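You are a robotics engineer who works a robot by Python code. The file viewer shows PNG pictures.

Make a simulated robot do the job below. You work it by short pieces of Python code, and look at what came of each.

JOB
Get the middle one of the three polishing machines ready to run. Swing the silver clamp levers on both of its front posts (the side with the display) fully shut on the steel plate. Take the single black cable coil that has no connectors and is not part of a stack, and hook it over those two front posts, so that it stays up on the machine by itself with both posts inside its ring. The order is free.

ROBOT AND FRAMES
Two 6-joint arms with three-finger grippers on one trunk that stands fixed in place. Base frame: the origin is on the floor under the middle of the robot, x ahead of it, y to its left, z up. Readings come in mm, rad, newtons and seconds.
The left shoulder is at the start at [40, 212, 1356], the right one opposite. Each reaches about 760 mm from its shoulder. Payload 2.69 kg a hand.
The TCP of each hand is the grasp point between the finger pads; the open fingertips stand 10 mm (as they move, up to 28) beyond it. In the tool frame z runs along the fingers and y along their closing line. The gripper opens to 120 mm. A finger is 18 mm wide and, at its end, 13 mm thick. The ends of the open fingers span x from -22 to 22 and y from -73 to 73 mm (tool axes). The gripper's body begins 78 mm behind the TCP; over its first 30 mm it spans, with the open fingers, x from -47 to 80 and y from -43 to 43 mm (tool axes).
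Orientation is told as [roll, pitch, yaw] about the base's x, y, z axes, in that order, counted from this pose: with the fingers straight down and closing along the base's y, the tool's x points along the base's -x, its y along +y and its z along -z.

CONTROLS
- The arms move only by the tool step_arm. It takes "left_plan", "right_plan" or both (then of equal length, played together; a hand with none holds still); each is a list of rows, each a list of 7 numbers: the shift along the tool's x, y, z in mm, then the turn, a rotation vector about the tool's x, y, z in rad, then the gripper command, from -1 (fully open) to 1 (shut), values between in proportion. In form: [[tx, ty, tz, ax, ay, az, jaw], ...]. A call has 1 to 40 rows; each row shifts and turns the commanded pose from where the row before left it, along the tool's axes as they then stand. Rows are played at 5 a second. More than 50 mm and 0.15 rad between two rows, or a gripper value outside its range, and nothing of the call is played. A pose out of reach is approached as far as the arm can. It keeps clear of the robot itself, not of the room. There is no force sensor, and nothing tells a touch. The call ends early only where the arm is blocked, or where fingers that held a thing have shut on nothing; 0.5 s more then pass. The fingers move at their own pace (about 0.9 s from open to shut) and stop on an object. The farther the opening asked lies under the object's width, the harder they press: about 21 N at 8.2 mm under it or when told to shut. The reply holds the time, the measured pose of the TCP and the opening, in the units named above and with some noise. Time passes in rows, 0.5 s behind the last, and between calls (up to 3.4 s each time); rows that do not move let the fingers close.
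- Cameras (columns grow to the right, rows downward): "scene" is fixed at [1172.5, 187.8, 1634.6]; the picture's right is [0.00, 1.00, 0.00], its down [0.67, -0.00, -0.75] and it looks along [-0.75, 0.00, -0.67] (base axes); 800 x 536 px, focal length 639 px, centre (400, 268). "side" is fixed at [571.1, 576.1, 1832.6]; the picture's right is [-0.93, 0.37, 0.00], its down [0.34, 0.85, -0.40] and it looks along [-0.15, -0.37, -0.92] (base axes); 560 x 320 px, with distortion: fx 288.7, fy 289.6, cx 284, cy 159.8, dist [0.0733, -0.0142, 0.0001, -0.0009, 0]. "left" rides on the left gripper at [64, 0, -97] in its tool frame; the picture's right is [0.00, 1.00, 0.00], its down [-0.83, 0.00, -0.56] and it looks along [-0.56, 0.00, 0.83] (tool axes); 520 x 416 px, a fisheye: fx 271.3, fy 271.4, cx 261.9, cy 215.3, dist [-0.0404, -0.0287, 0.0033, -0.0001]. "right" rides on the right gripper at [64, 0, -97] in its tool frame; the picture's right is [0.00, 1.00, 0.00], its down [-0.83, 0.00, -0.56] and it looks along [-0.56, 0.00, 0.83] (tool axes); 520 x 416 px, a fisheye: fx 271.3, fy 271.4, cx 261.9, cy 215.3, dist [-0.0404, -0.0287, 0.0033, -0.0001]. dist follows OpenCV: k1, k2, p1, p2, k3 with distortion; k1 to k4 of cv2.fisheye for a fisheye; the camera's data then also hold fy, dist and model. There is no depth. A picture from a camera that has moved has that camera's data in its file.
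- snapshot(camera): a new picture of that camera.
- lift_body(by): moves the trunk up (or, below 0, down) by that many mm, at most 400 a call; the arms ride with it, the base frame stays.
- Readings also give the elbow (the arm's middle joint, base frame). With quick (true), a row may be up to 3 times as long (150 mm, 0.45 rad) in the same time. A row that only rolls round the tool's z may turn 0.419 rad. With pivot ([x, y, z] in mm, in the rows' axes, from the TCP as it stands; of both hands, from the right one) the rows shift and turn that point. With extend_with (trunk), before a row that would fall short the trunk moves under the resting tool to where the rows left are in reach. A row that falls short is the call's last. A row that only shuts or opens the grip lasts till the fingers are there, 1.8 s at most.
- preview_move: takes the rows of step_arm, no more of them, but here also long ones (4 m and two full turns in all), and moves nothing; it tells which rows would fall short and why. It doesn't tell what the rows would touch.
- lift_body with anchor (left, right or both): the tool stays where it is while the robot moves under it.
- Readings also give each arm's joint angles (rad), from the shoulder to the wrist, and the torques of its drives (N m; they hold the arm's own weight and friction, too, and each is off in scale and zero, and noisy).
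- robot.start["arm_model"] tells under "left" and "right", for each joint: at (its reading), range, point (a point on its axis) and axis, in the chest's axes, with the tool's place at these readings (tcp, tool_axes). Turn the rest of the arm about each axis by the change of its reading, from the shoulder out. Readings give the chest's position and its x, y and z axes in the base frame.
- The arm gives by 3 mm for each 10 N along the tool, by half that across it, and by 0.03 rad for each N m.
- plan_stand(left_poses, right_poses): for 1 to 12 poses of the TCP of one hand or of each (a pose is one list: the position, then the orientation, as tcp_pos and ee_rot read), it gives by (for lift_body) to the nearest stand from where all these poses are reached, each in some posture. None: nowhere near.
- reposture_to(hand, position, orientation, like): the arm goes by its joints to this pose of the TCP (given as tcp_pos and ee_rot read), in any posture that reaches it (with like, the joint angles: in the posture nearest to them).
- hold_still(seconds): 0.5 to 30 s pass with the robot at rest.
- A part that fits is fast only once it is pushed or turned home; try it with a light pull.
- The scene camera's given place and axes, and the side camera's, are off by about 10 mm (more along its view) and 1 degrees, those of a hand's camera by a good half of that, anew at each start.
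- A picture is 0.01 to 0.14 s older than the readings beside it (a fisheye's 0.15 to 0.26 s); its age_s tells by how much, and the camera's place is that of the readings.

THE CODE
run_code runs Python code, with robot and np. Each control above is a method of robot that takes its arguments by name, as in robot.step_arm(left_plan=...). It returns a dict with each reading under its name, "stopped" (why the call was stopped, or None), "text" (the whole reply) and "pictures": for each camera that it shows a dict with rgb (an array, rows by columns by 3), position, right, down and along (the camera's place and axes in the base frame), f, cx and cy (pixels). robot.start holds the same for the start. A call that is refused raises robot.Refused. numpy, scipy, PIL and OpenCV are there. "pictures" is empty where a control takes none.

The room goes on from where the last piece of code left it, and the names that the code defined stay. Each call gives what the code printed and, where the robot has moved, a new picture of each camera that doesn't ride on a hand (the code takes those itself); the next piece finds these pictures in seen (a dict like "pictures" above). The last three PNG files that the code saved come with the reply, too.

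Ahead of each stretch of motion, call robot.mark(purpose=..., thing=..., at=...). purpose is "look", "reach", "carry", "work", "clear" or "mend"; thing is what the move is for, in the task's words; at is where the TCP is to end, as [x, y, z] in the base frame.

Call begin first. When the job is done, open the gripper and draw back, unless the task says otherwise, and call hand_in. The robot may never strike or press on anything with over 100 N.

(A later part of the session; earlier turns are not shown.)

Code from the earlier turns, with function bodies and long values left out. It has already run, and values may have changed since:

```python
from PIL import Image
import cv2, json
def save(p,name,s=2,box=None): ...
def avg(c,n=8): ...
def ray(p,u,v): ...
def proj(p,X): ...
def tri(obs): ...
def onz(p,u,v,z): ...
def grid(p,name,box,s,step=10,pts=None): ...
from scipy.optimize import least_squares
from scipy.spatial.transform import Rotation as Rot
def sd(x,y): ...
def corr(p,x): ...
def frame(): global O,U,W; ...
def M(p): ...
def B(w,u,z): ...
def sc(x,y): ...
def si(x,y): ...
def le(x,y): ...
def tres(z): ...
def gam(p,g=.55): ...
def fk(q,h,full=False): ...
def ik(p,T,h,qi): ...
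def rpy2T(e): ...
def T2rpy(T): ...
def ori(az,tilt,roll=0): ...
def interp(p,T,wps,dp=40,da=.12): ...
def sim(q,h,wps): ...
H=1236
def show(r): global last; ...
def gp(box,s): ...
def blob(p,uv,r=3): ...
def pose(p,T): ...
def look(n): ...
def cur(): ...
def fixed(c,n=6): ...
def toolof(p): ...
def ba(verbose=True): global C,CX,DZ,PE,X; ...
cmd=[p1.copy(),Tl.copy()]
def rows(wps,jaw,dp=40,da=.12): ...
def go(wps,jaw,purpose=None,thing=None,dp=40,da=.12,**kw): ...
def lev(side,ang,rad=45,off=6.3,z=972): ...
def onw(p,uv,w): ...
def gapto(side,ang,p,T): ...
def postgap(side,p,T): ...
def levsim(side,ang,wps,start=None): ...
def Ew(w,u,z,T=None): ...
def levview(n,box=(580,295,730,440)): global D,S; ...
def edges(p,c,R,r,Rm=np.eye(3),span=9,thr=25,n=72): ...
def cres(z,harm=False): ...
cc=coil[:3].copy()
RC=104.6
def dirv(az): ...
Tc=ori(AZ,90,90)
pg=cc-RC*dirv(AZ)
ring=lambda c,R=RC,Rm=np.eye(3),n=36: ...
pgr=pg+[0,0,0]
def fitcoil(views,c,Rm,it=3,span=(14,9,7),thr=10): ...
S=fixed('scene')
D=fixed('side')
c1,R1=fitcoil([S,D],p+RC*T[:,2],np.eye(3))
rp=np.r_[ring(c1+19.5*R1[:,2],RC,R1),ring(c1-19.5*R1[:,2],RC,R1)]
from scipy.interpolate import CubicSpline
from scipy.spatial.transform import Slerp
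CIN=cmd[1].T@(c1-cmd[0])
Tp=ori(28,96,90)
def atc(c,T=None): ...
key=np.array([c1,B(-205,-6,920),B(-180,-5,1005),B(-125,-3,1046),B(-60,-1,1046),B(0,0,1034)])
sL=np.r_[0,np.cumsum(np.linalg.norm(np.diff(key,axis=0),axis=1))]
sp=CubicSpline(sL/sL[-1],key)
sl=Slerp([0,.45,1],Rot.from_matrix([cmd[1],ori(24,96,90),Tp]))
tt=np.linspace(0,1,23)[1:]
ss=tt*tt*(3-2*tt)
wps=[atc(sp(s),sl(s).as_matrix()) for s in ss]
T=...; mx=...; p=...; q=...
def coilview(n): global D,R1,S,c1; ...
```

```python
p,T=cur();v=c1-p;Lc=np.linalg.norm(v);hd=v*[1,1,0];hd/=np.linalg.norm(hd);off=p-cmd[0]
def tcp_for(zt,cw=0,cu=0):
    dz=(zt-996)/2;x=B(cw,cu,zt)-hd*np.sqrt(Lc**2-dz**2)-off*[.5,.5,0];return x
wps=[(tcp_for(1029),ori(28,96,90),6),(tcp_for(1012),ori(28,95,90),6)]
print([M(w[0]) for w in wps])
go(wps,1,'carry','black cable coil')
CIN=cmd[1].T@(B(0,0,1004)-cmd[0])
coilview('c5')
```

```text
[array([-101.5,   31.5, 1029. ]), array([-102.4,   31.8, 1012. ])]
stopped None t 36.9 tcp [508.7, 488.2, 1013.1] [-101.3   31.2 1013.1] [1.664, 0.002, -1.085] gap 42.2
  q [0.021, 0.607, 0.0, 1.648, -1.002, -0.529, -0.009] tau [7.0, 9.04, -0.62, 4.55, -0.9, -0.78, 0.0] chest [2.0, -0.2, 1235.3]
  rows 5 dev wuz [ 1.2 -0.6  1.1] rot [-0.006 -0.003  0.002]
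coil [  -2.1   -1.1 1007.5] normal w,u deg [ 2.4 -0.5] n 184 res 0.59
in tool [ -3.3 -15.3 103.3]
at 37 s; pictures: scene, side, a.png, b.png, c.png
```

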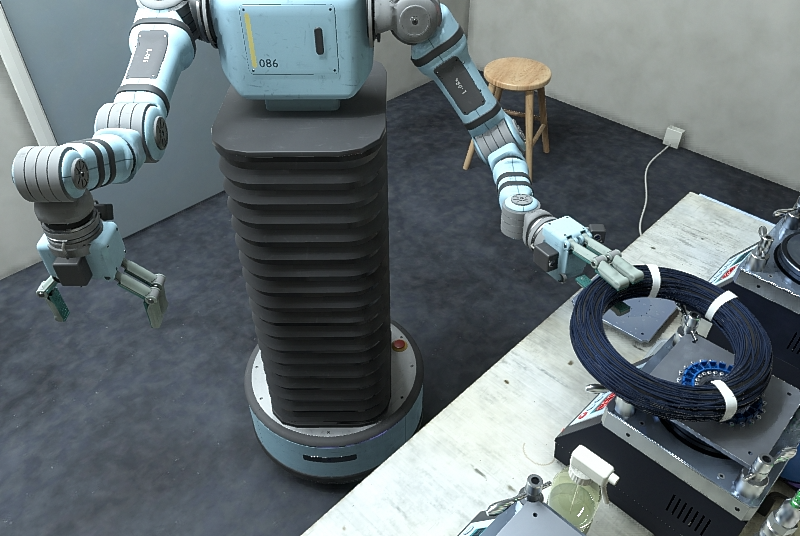

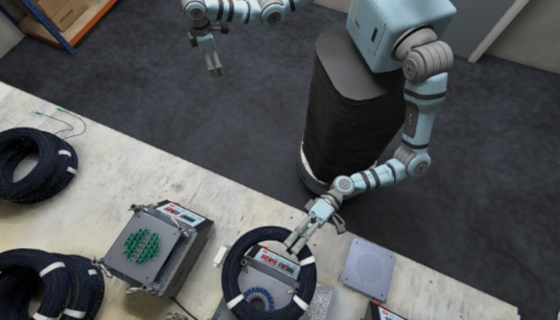

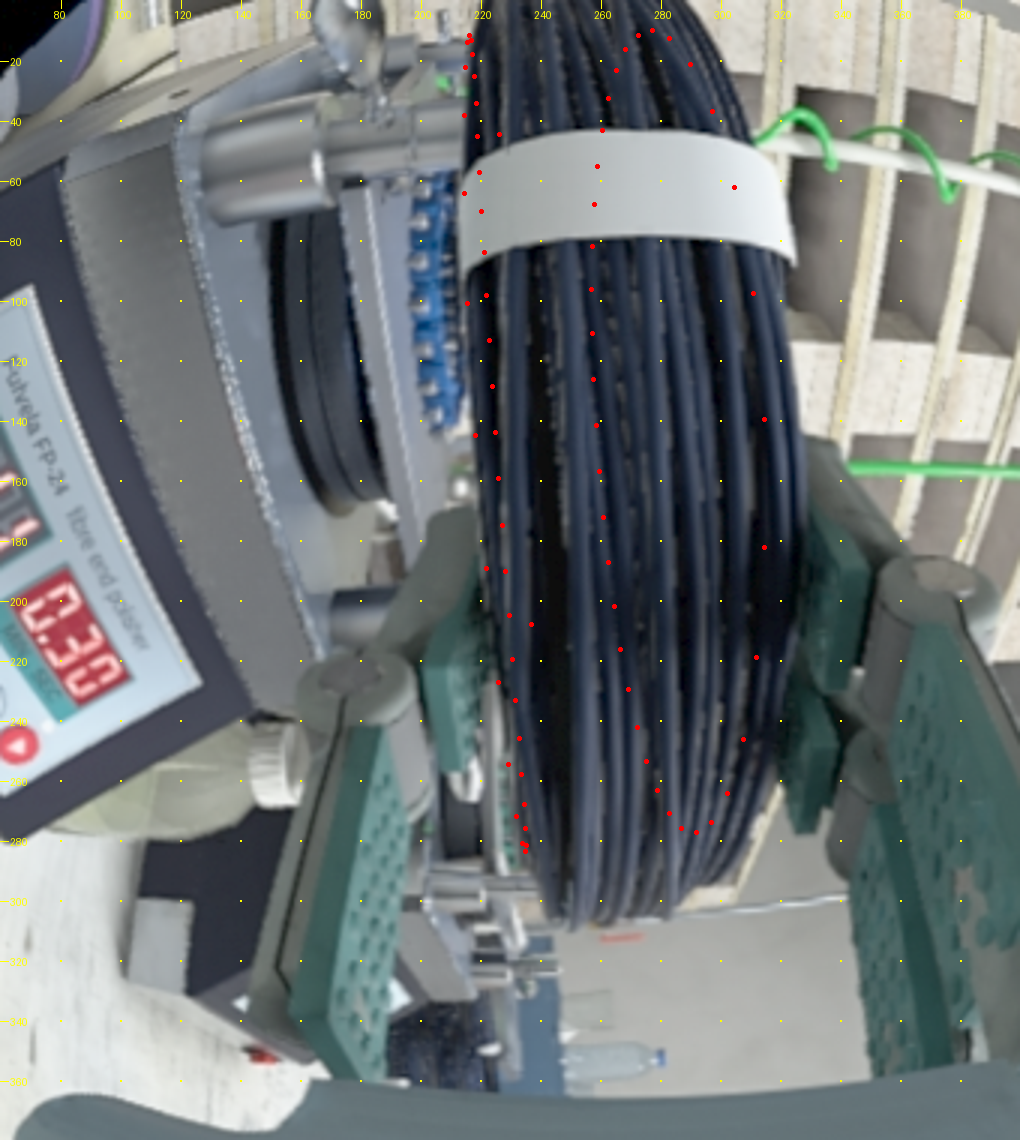

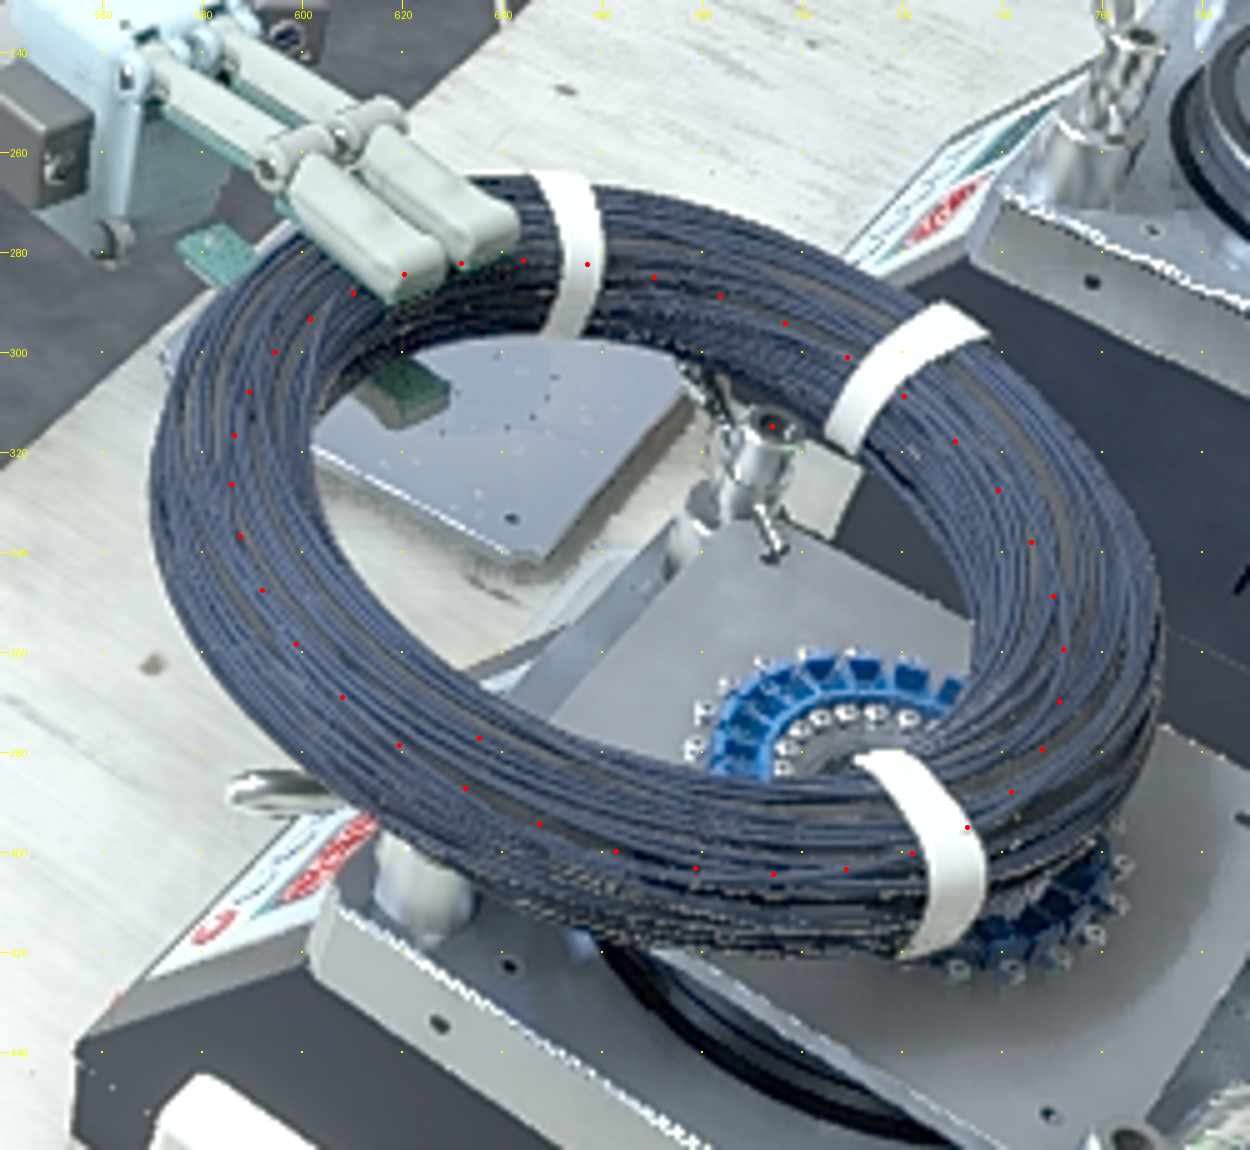

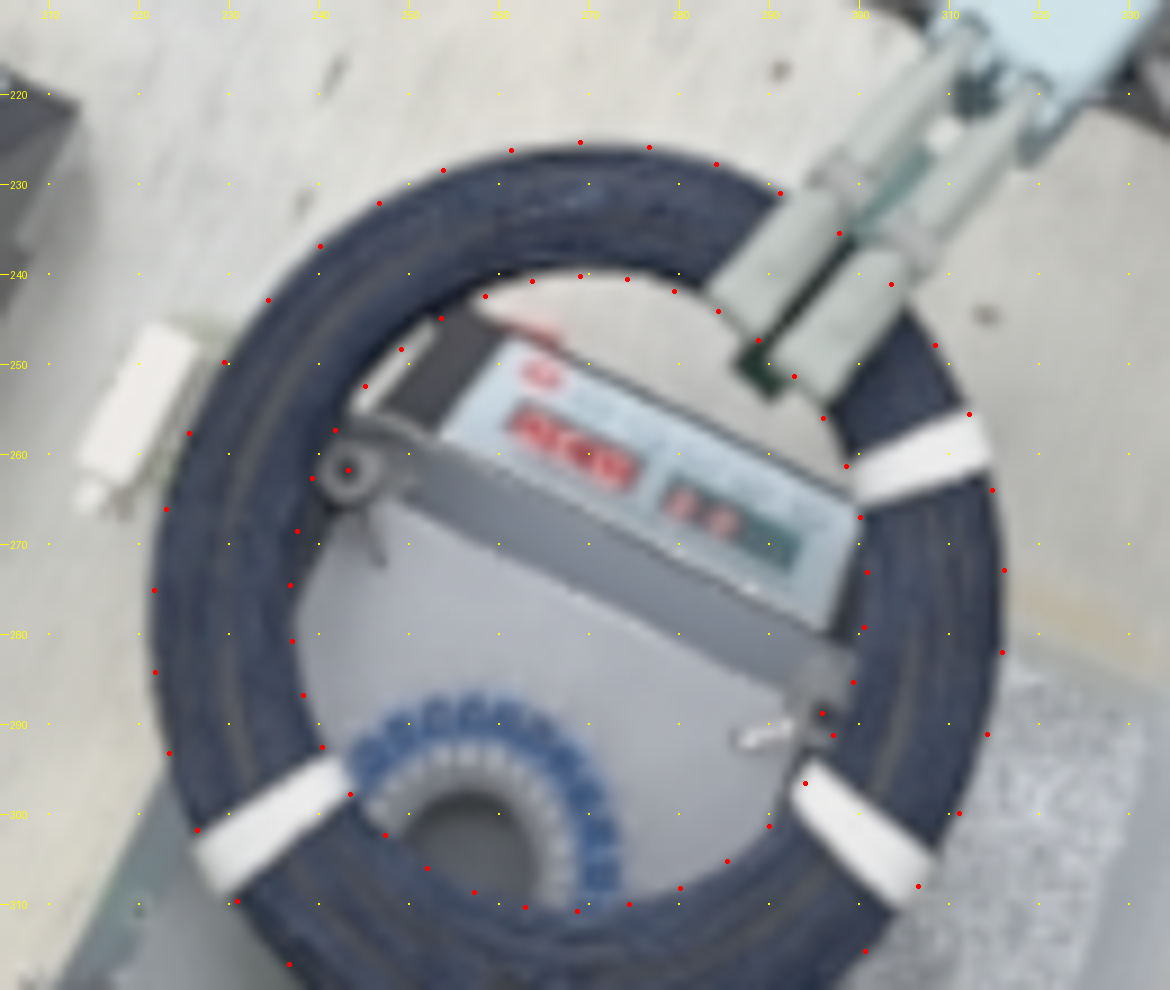

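```python
pt=cmd[0]+2.5*W+.5*U;pt[2]=1014
go([(pt,ori(28,81,90))],1,'work','black cable coil',da=.045)
CIN=cmd[1].T@(B(0,0,1006)-cmd[0])
coilview('c6')
```

```text
stopped None t 38.3 tcp [507.8, 489.3, 1019.6] [-101.1   32.6 1019.6] [1.442, -0.008, -1.082] gap 39.7
  q [0.049, 0.719, 0.0, 1.792, -0.365, -0.719, -0.485] tau [4.49, 6.95, -0.11, 2.11, 0.21, -0.4, -0.28] chest [-1.8, -1.9, 1235.3]
  rows 6 dev wuz [-1.2  0.3  5.6] rot [-0.028 -0.001 -0.008]
coil [  -1.9   -0.4 1007.9] normal w,u deg [ 5.7 -0.3] n 186 res 0.73
in tool [ -4.1   1.8 105.2]
at 38 s; pictures: scene, side, a.png, b.png, c.png
```

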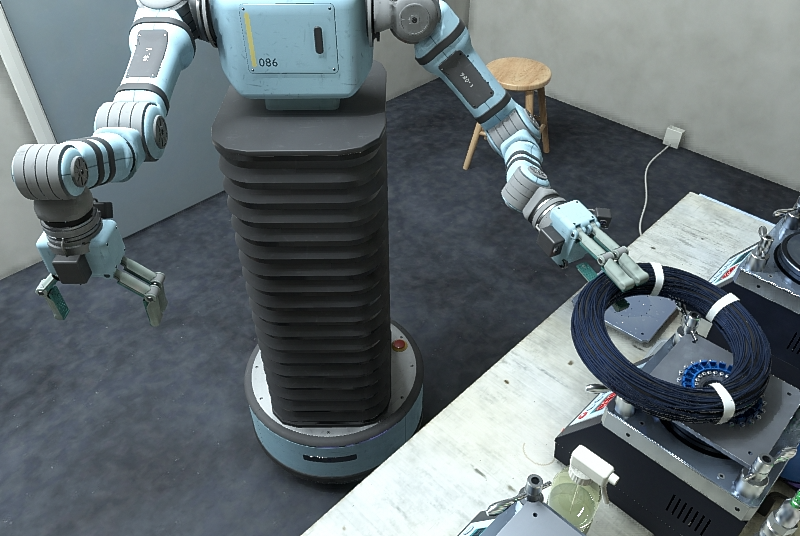

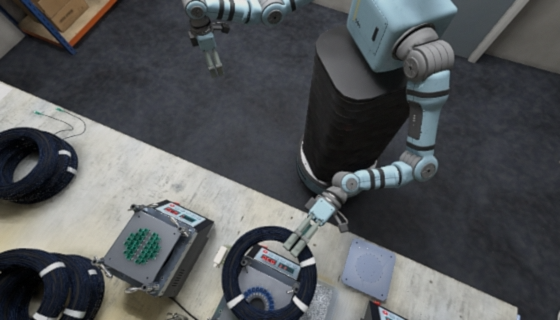

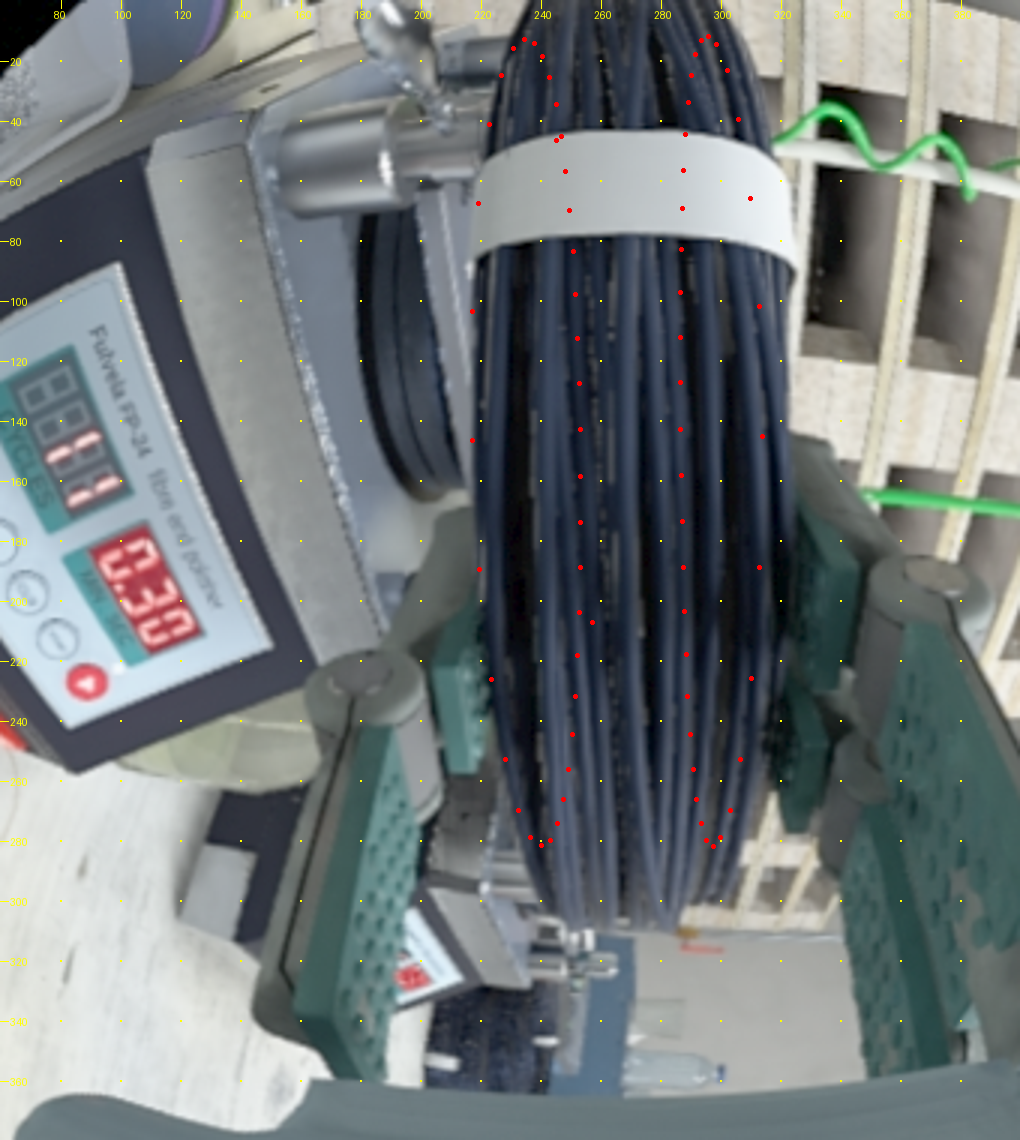

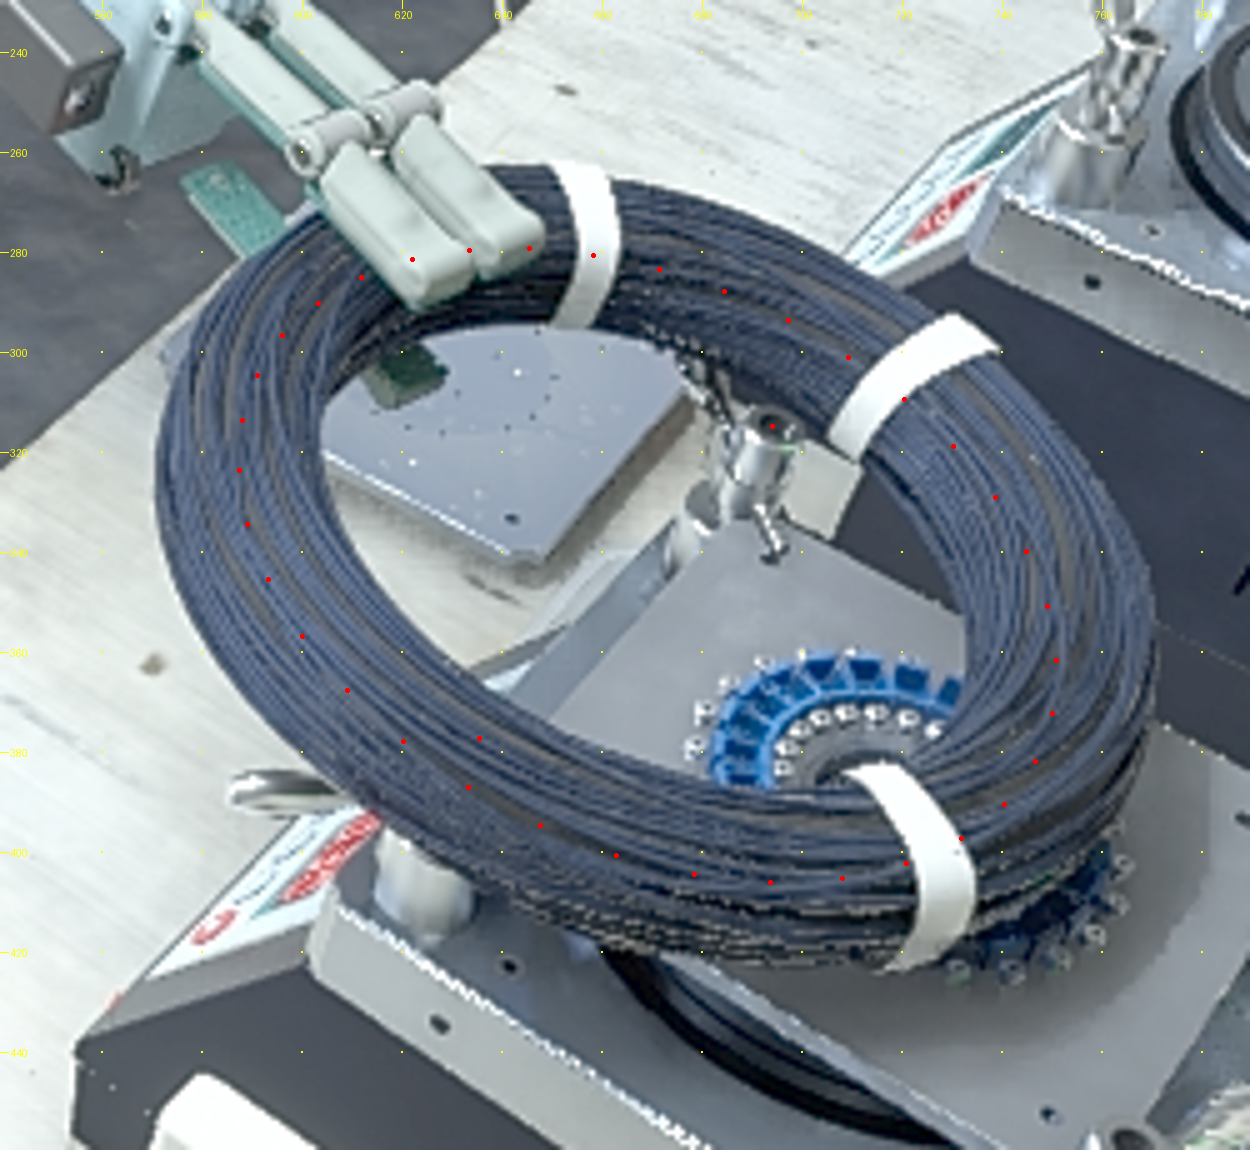

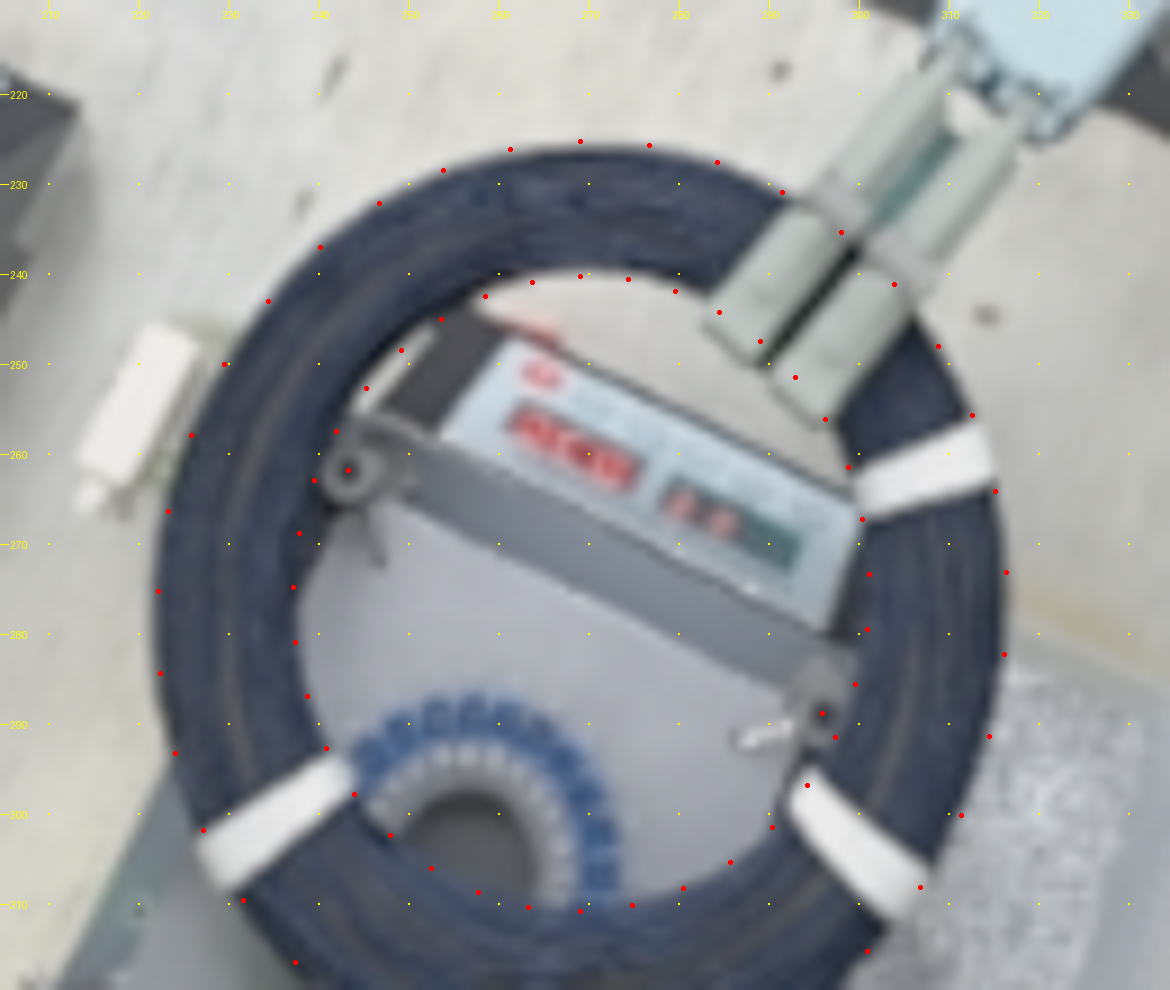

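```python
import matplotlib
```

```text
Traceback (most recent call last):
  File "code39", line 2, in <module>
    import matplotlib
ModuleNotFoundError: No module named 'matplotlib'
at 38 s; pictures: none, as the robot has not moved
```

```python
def unwrap(p,c,Rm,a0=0):
    aa=np.radians(np.arange(0,360,.25)+a0);rr=np.arange(72,138,.25)
    Pn=c+rr[:,None,None]*(np.stack([np.cos(aa),np.sin(aa),0*aa],1)@Rm.T)[None]
    uv=proj(p,Pn.reshape(-1,3)).reshape(len(rr),len(aa),2).astype(np.float32)
    im=cv2.remap(gam(p,.55)['rgb'],uv[...,0],uv[...,1],cv2.INTER_CUBIC)
    for r in (80,85,90,120,125,130): im[int((r-72)*4),::6]=(255,0,0)
    im[::6,::120]=(255,255,0)
    return im
Image.fromarray(np.vstack([unwrap(C['side'],cc,np.eye(3)),unwrap(C['left'],cc,np.eye(3)),unwrap(D,c1,R1,7)])).save('a.png')
def prof(p,c,Rm,a0=0):
    out={}
    for a,nn,uv in edges(p,c,RC,21,Rm,span=7,thr=14):
        e=Rm@[np.cos(a),np.sin(a),0]
        if nn@e>0: continue
        o,d=ray(p,*uv);t=np.cross(Rm[:,2],e);n=np.cross(t,d);n/=np.linalg.norm(n);n*=np.sign(n@nn)
        r=(o-c-RC*e)@n-(abs(19.8*(n@e))**1.5+abs(19.8*(n@Rm[:,2]))**1.5)**(1/1.5)
        out[int(round((np.degrees(a)-a0)/5)*5)%360]=RC-19.8-r
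    return out
PR=[prof(C['side'],cc,np.eye(3)),prof(C['left'],cc,np.eye(3)),prof(C['l1'],cc,np.eye(3)),prof(D,c1,R1,5)]
for a in range(0,180,5): print(a,[round(float(q[a]+q[a+180]),1) if a in q and a+180 in q else None for q in PR])
grid(gam(S,.5),'b.png',(665,285,730,350),16,10)
```

```text
0 [None, 169.5, 170.5, 169.6]
5 [None, None, None, 168.4]
10 [None, None, None, None]
15 [166.8, None, None, None]
20 [166.7, 170.5, 174.1, 164.9]
25 [166.8, 170.7, None, None]
30 [167.5, 170.9, 172.5, None]
35 [167.9, 171.3, None, None]
40 [168.0, 170.3, 171.1, None]
45 [168.2, 169.9, 170.7, None]
50 [168.8, 170.5, 170.6, None]
55 [169.8, 170.0, 170.2, 171.8]
60 [170.6, 170.2, 171.3, 170.2]
65 [170.4, 169.6, 169.4, 169.8]
70 [170.6, 168.6, 168.6, 172.9]
75 [170.9, 168.2, 169.2, 170.4]
80 [171.8, 169.0, 170.4, 170.4]
85 [171.6, 169.4, 170.6, 171.9]
90 [171.1, 171.5, 171.9, 170.6]
95 [171.2, 171.2, 171.4, 171.2]
100 [171.7, 170.4, 170.7, 174.1]
105 [170.8, None, None, 172.4]
110 [168.9, None, None, None]
115 [None, None, 170.9, None]
120 [None, 169.8, 170.2, None]
125 [168.8, 170.0, 170.2, 170.6]
130 [168.5, 169.4, 170.3, None]
135 [168.1, 170.1, 170.5, 166.0]
140 [167.5, 170.0, 170.6, None]
145 [167.5, 170.7, 170.5, None]
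150 [167.9, 170.5, 170.4, None]
155 [168.3, 171.0, 171.2, None]
160 [167.3, 171.0, 170.4, 164.9]
165 [167.9, 171.6, 168.9, 166.8]
170 [None, None, None, None]
175 [None, None, None, 169.2]
at 38 s; pictures: a.png, b.png
```

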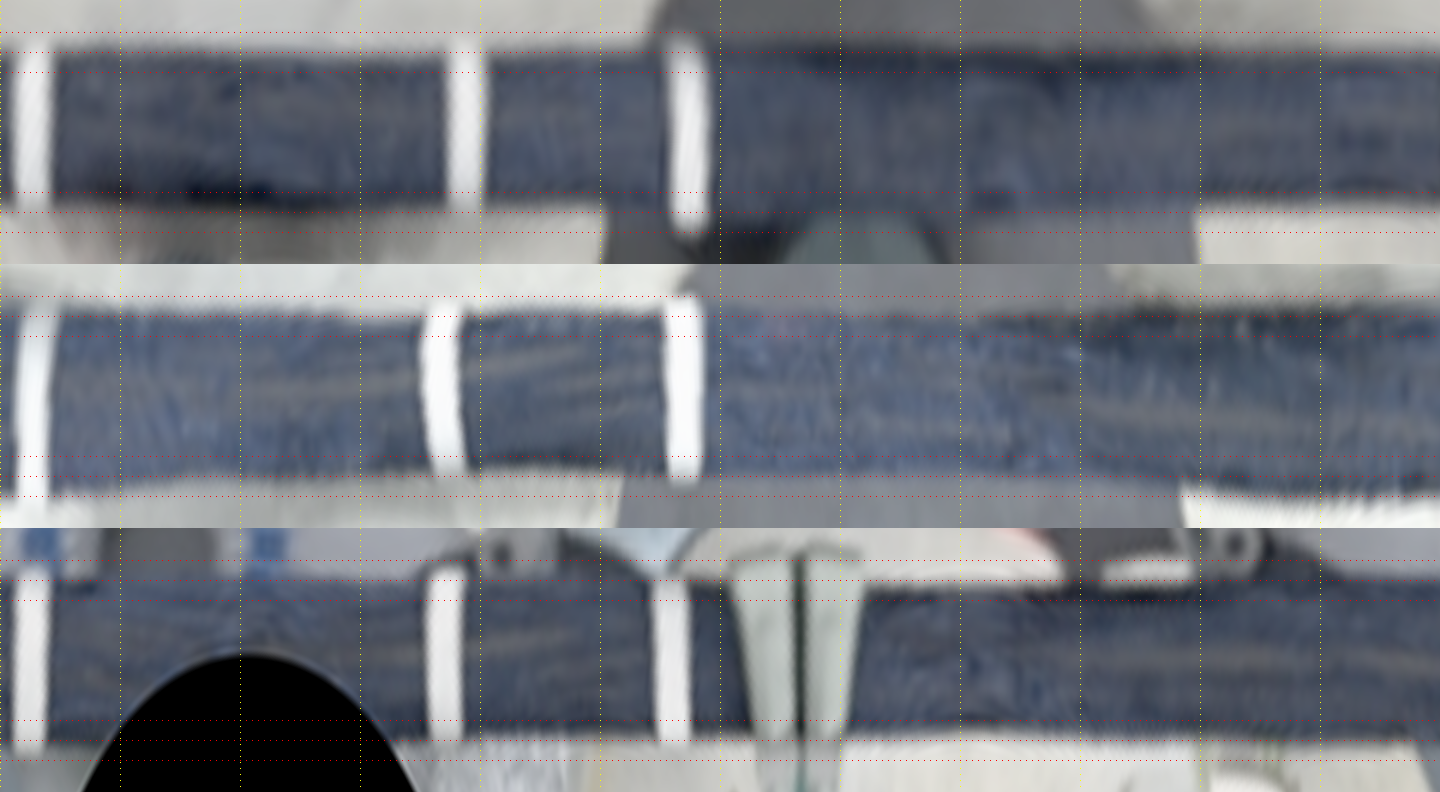

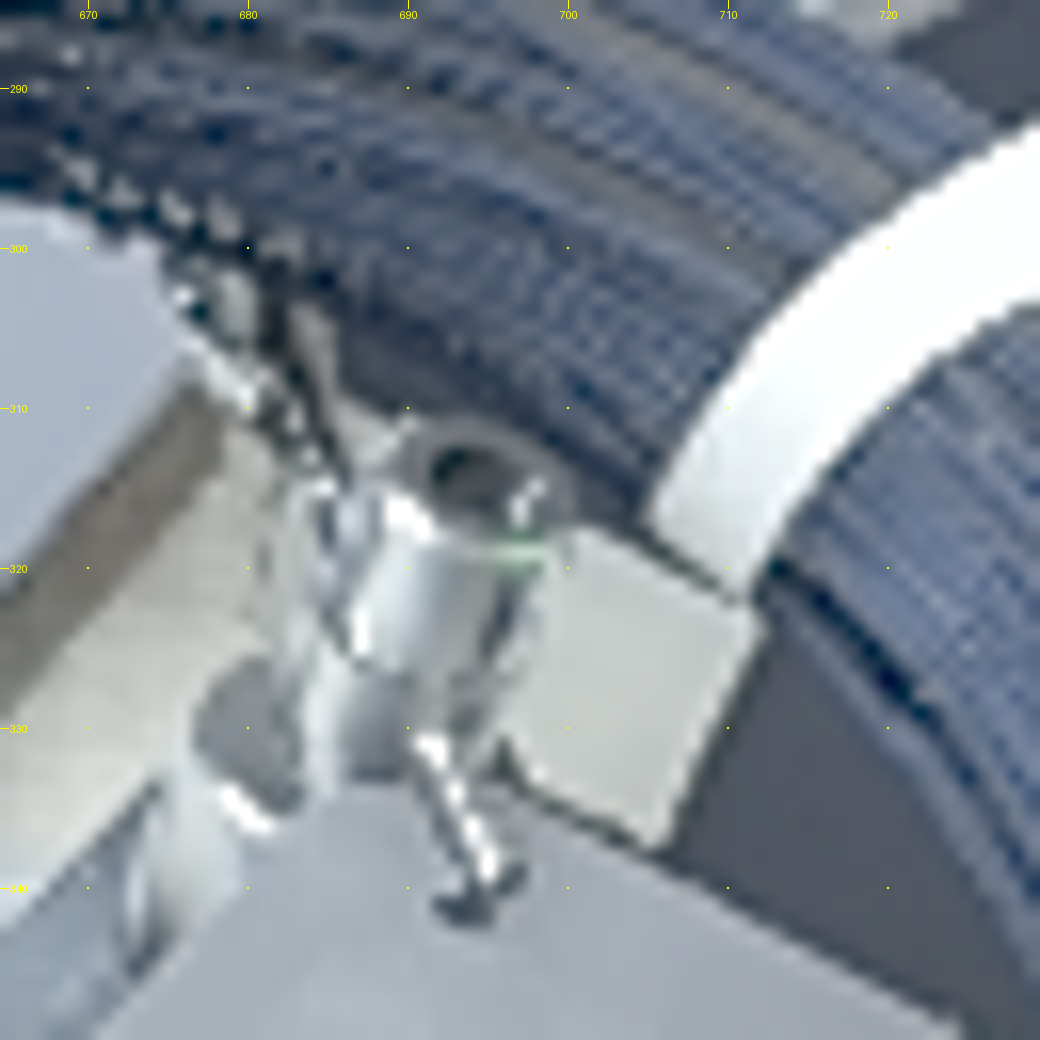

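```python
wps=[(B(-101.5,31.8,1021),ori(28,86,90)),(B(-100.5,31.8,1024),ori(28,89,90)),(B(-97.5,31.8,1024.5),ori(28,89,90)),(B(-95.5,31.8,1023),ori(28,88.5,90)),(B(-95.5,31.8,1020.5),ori(28,87,90)),(B(-95.5,31.8,1018.5),ori(28,85,90))]
go(wps,1,'carry','black cable coil')
CIN=cmd[1].T@(B(4,0,1008)-cmd[0])
coilview('c7')
```

```text
stopped None t 40.0 tcp [514.0, 493.4, 1018.9] [ -93.8   31.3 1018.9] [1.495, 0.003, -1.084] gap 39.7
  q [0.051, 0.702, 0.0, 1.751, -0.475, -0.654, -0.419] tau [8.59, 8.6, -0.27, 4.57, -0.53, 0.62, 0.06] chest [1.3, 0.2, 1236.1]
  rows 6 dev wuz [ 1.7 -0.5  0.4] rot [-0.011 -0.002  0.003]
coil [   6.5   -3.5 1007. ] normal w,u deg [ 6.2 -1.2] n 190 res 0.84
in tool [ -5.4  -3.8 106.7]
at 40 s; pictures: scene, side, a.png, b.png, c.png
```

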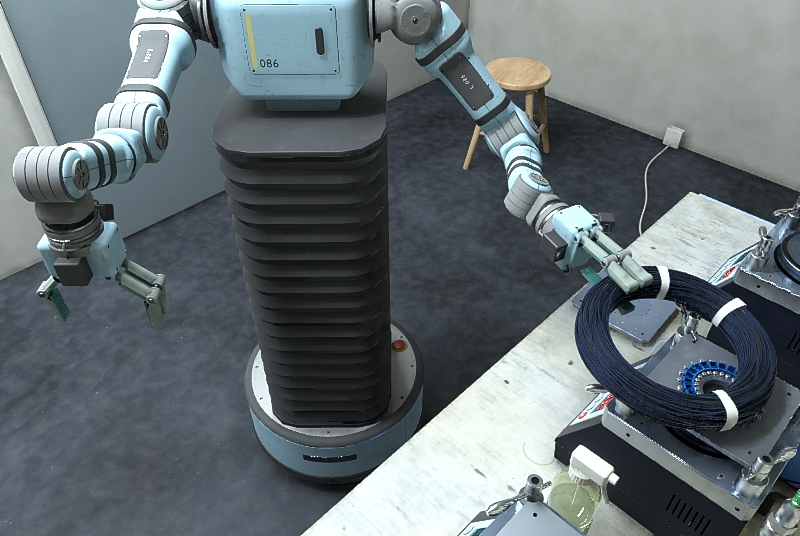

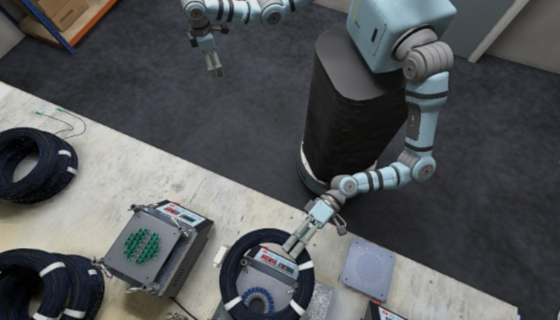

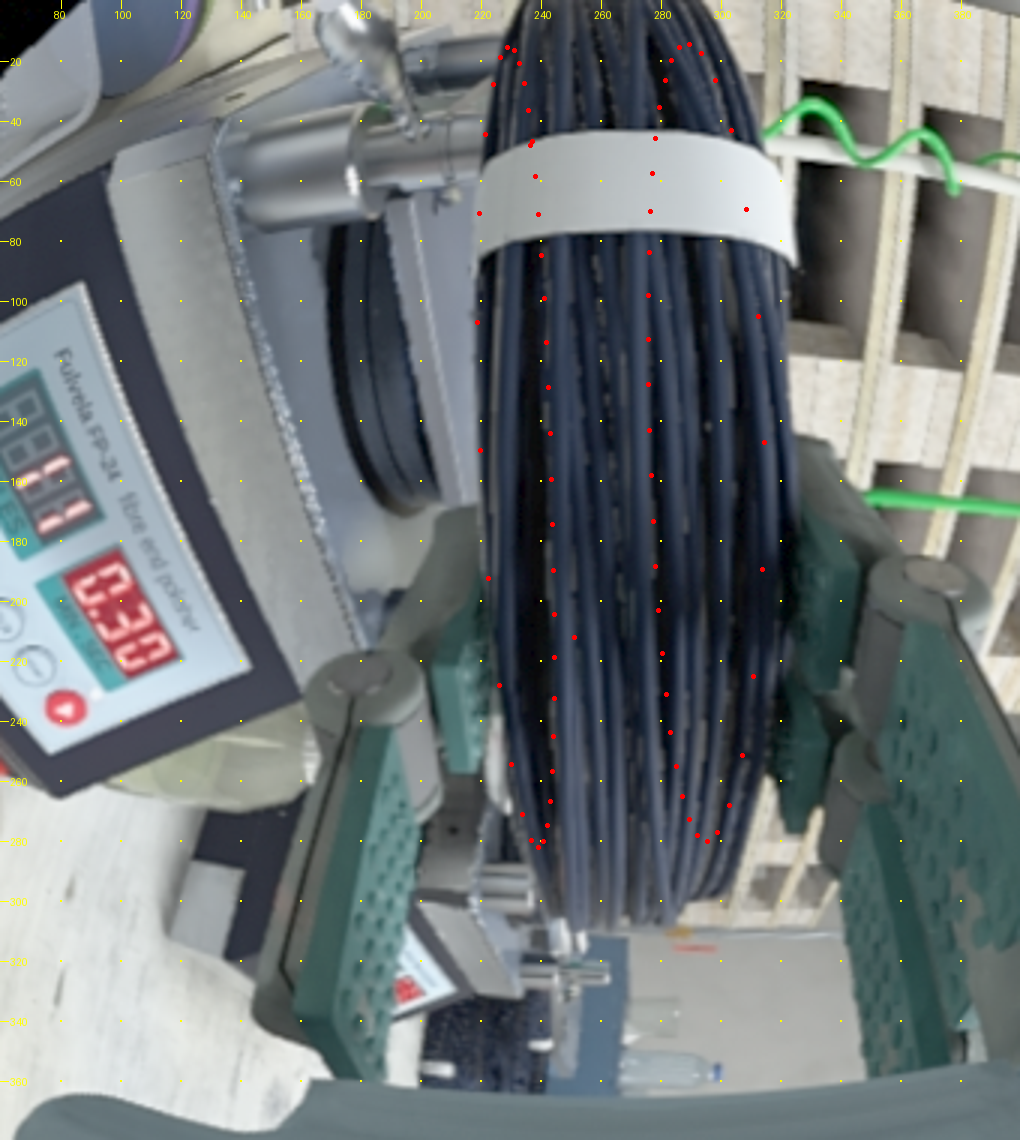

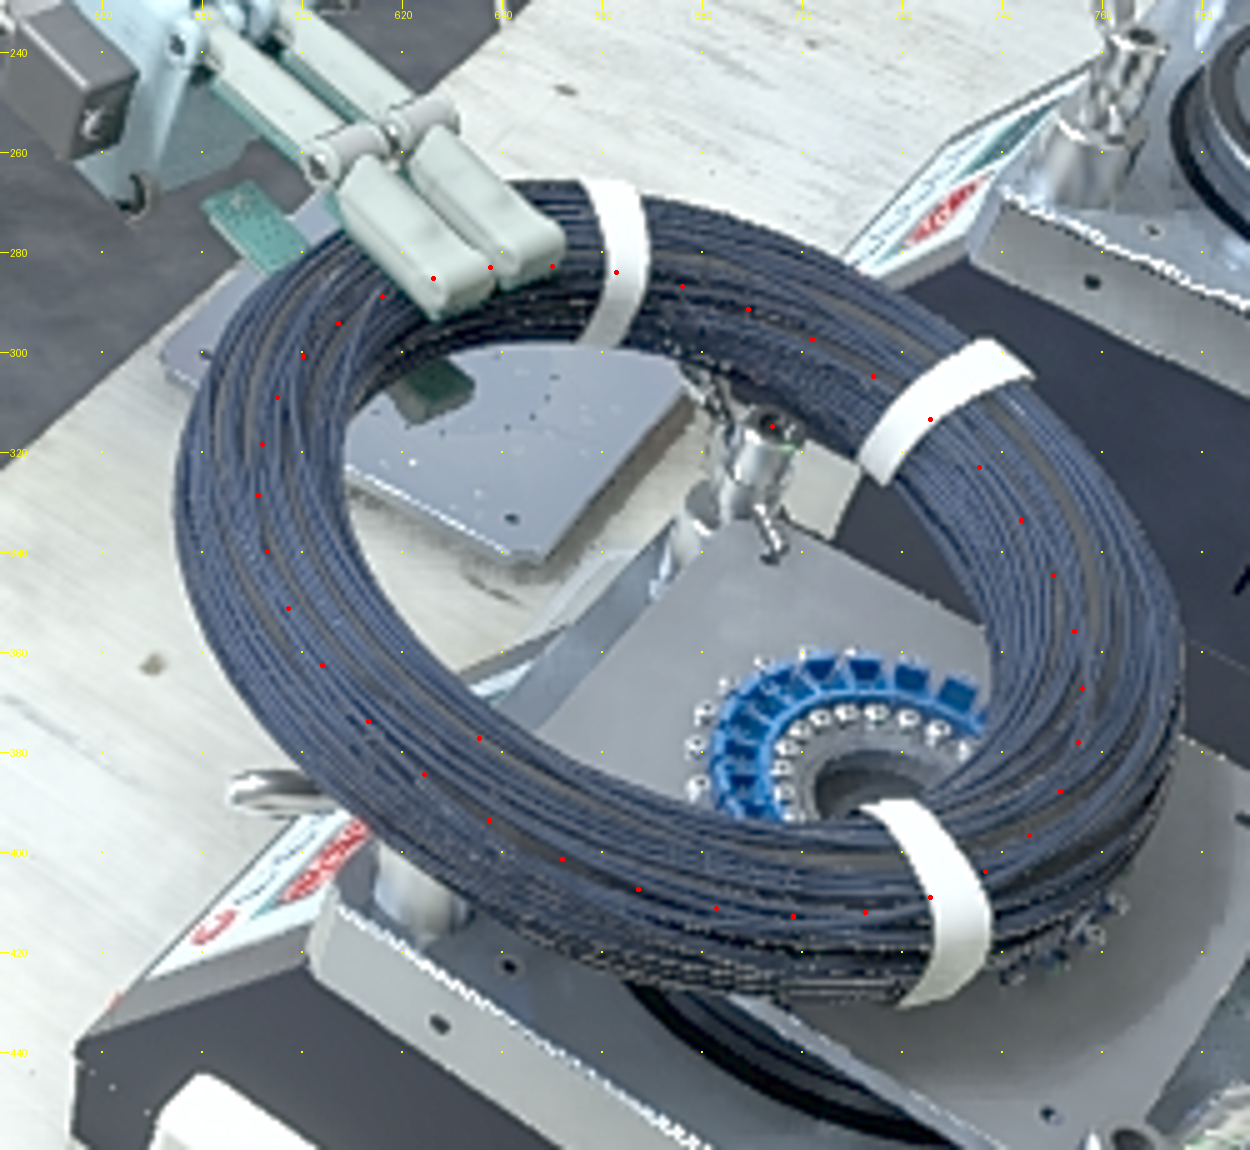

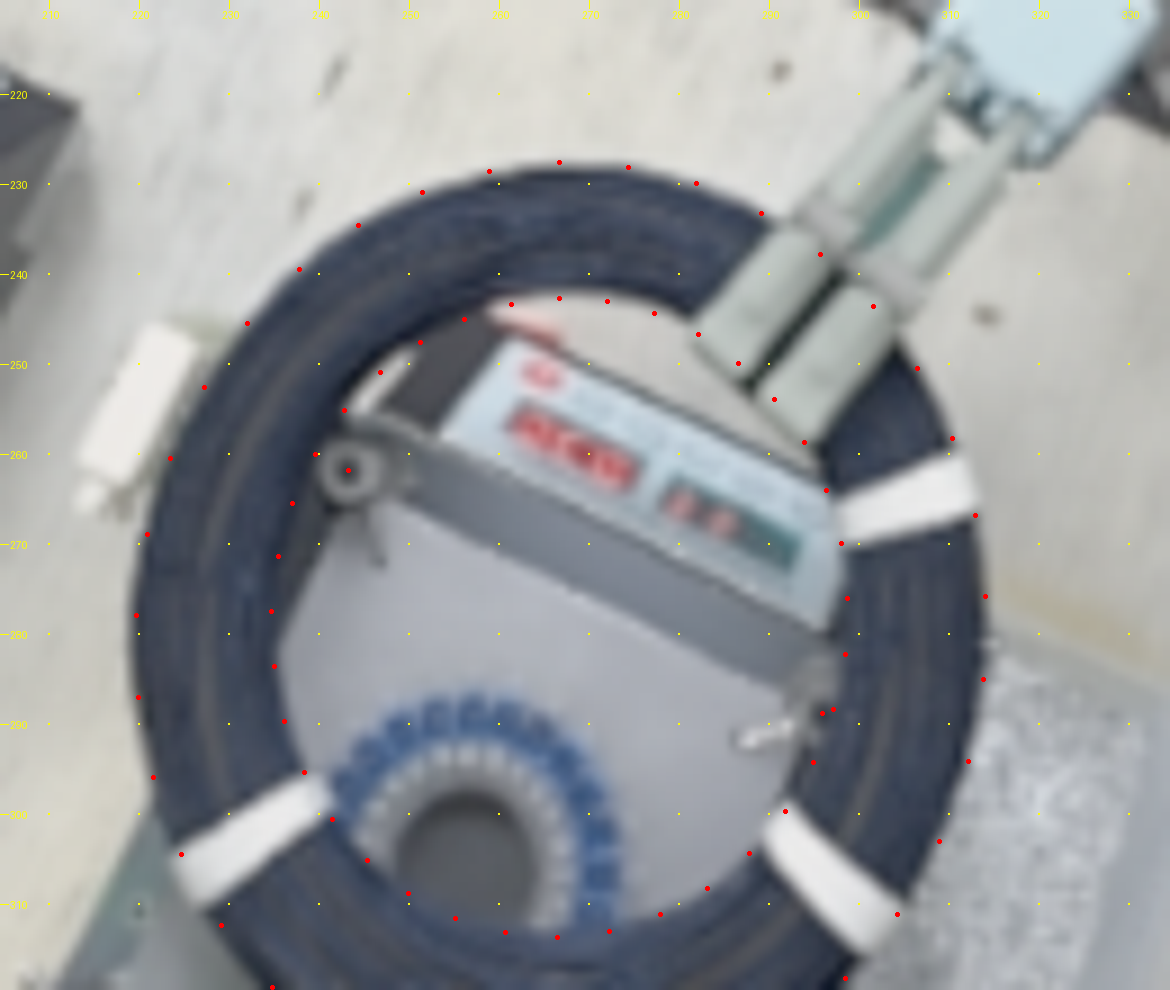

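```python
wps=[(B(-95.8,32.5,1022.5),ori(28,87,90)),(B(-96.5,36.5,1023),ori(27.5,87,90)),(B(-96.8,37,1020.5),ori(27.5,86,90)),(B(-96.8,37,1018.5),ori(27.5,85,90))]
go(wps,1,'carry','black cable coil')
CIN=cmd[1].T@(B(4,0,1008)-cmd[0])
coilview('c8')
```

```text
stopped None t 41.1 tcp [510.9, 495.7, 1019.9] [ -94.5   35.1 1019.9] [1.492, -0.013, -1.095] gap 39.2
  q [0.03, 0.728, 0.0, 1.761, -0.464, -0.649, -0.382] tau [7.89, 10.54, -0.14, 4.2, -1.47, -0.13, -0.5] chest [2.9, 0.9, 1234.9]
  rows 4 dev wuz [ 2.3 -1.9  1.4] rot [-0.008 -0.005 -0.013]
coil [   4.5   -1.6 1007.1] normal w,u deg [ 6.3 -0.5] n 188 res 0.77
in tool [ -6.2  -4.5 106.1]
at 41 s; pictures: scene, side, a.png, b.png, c.png
```

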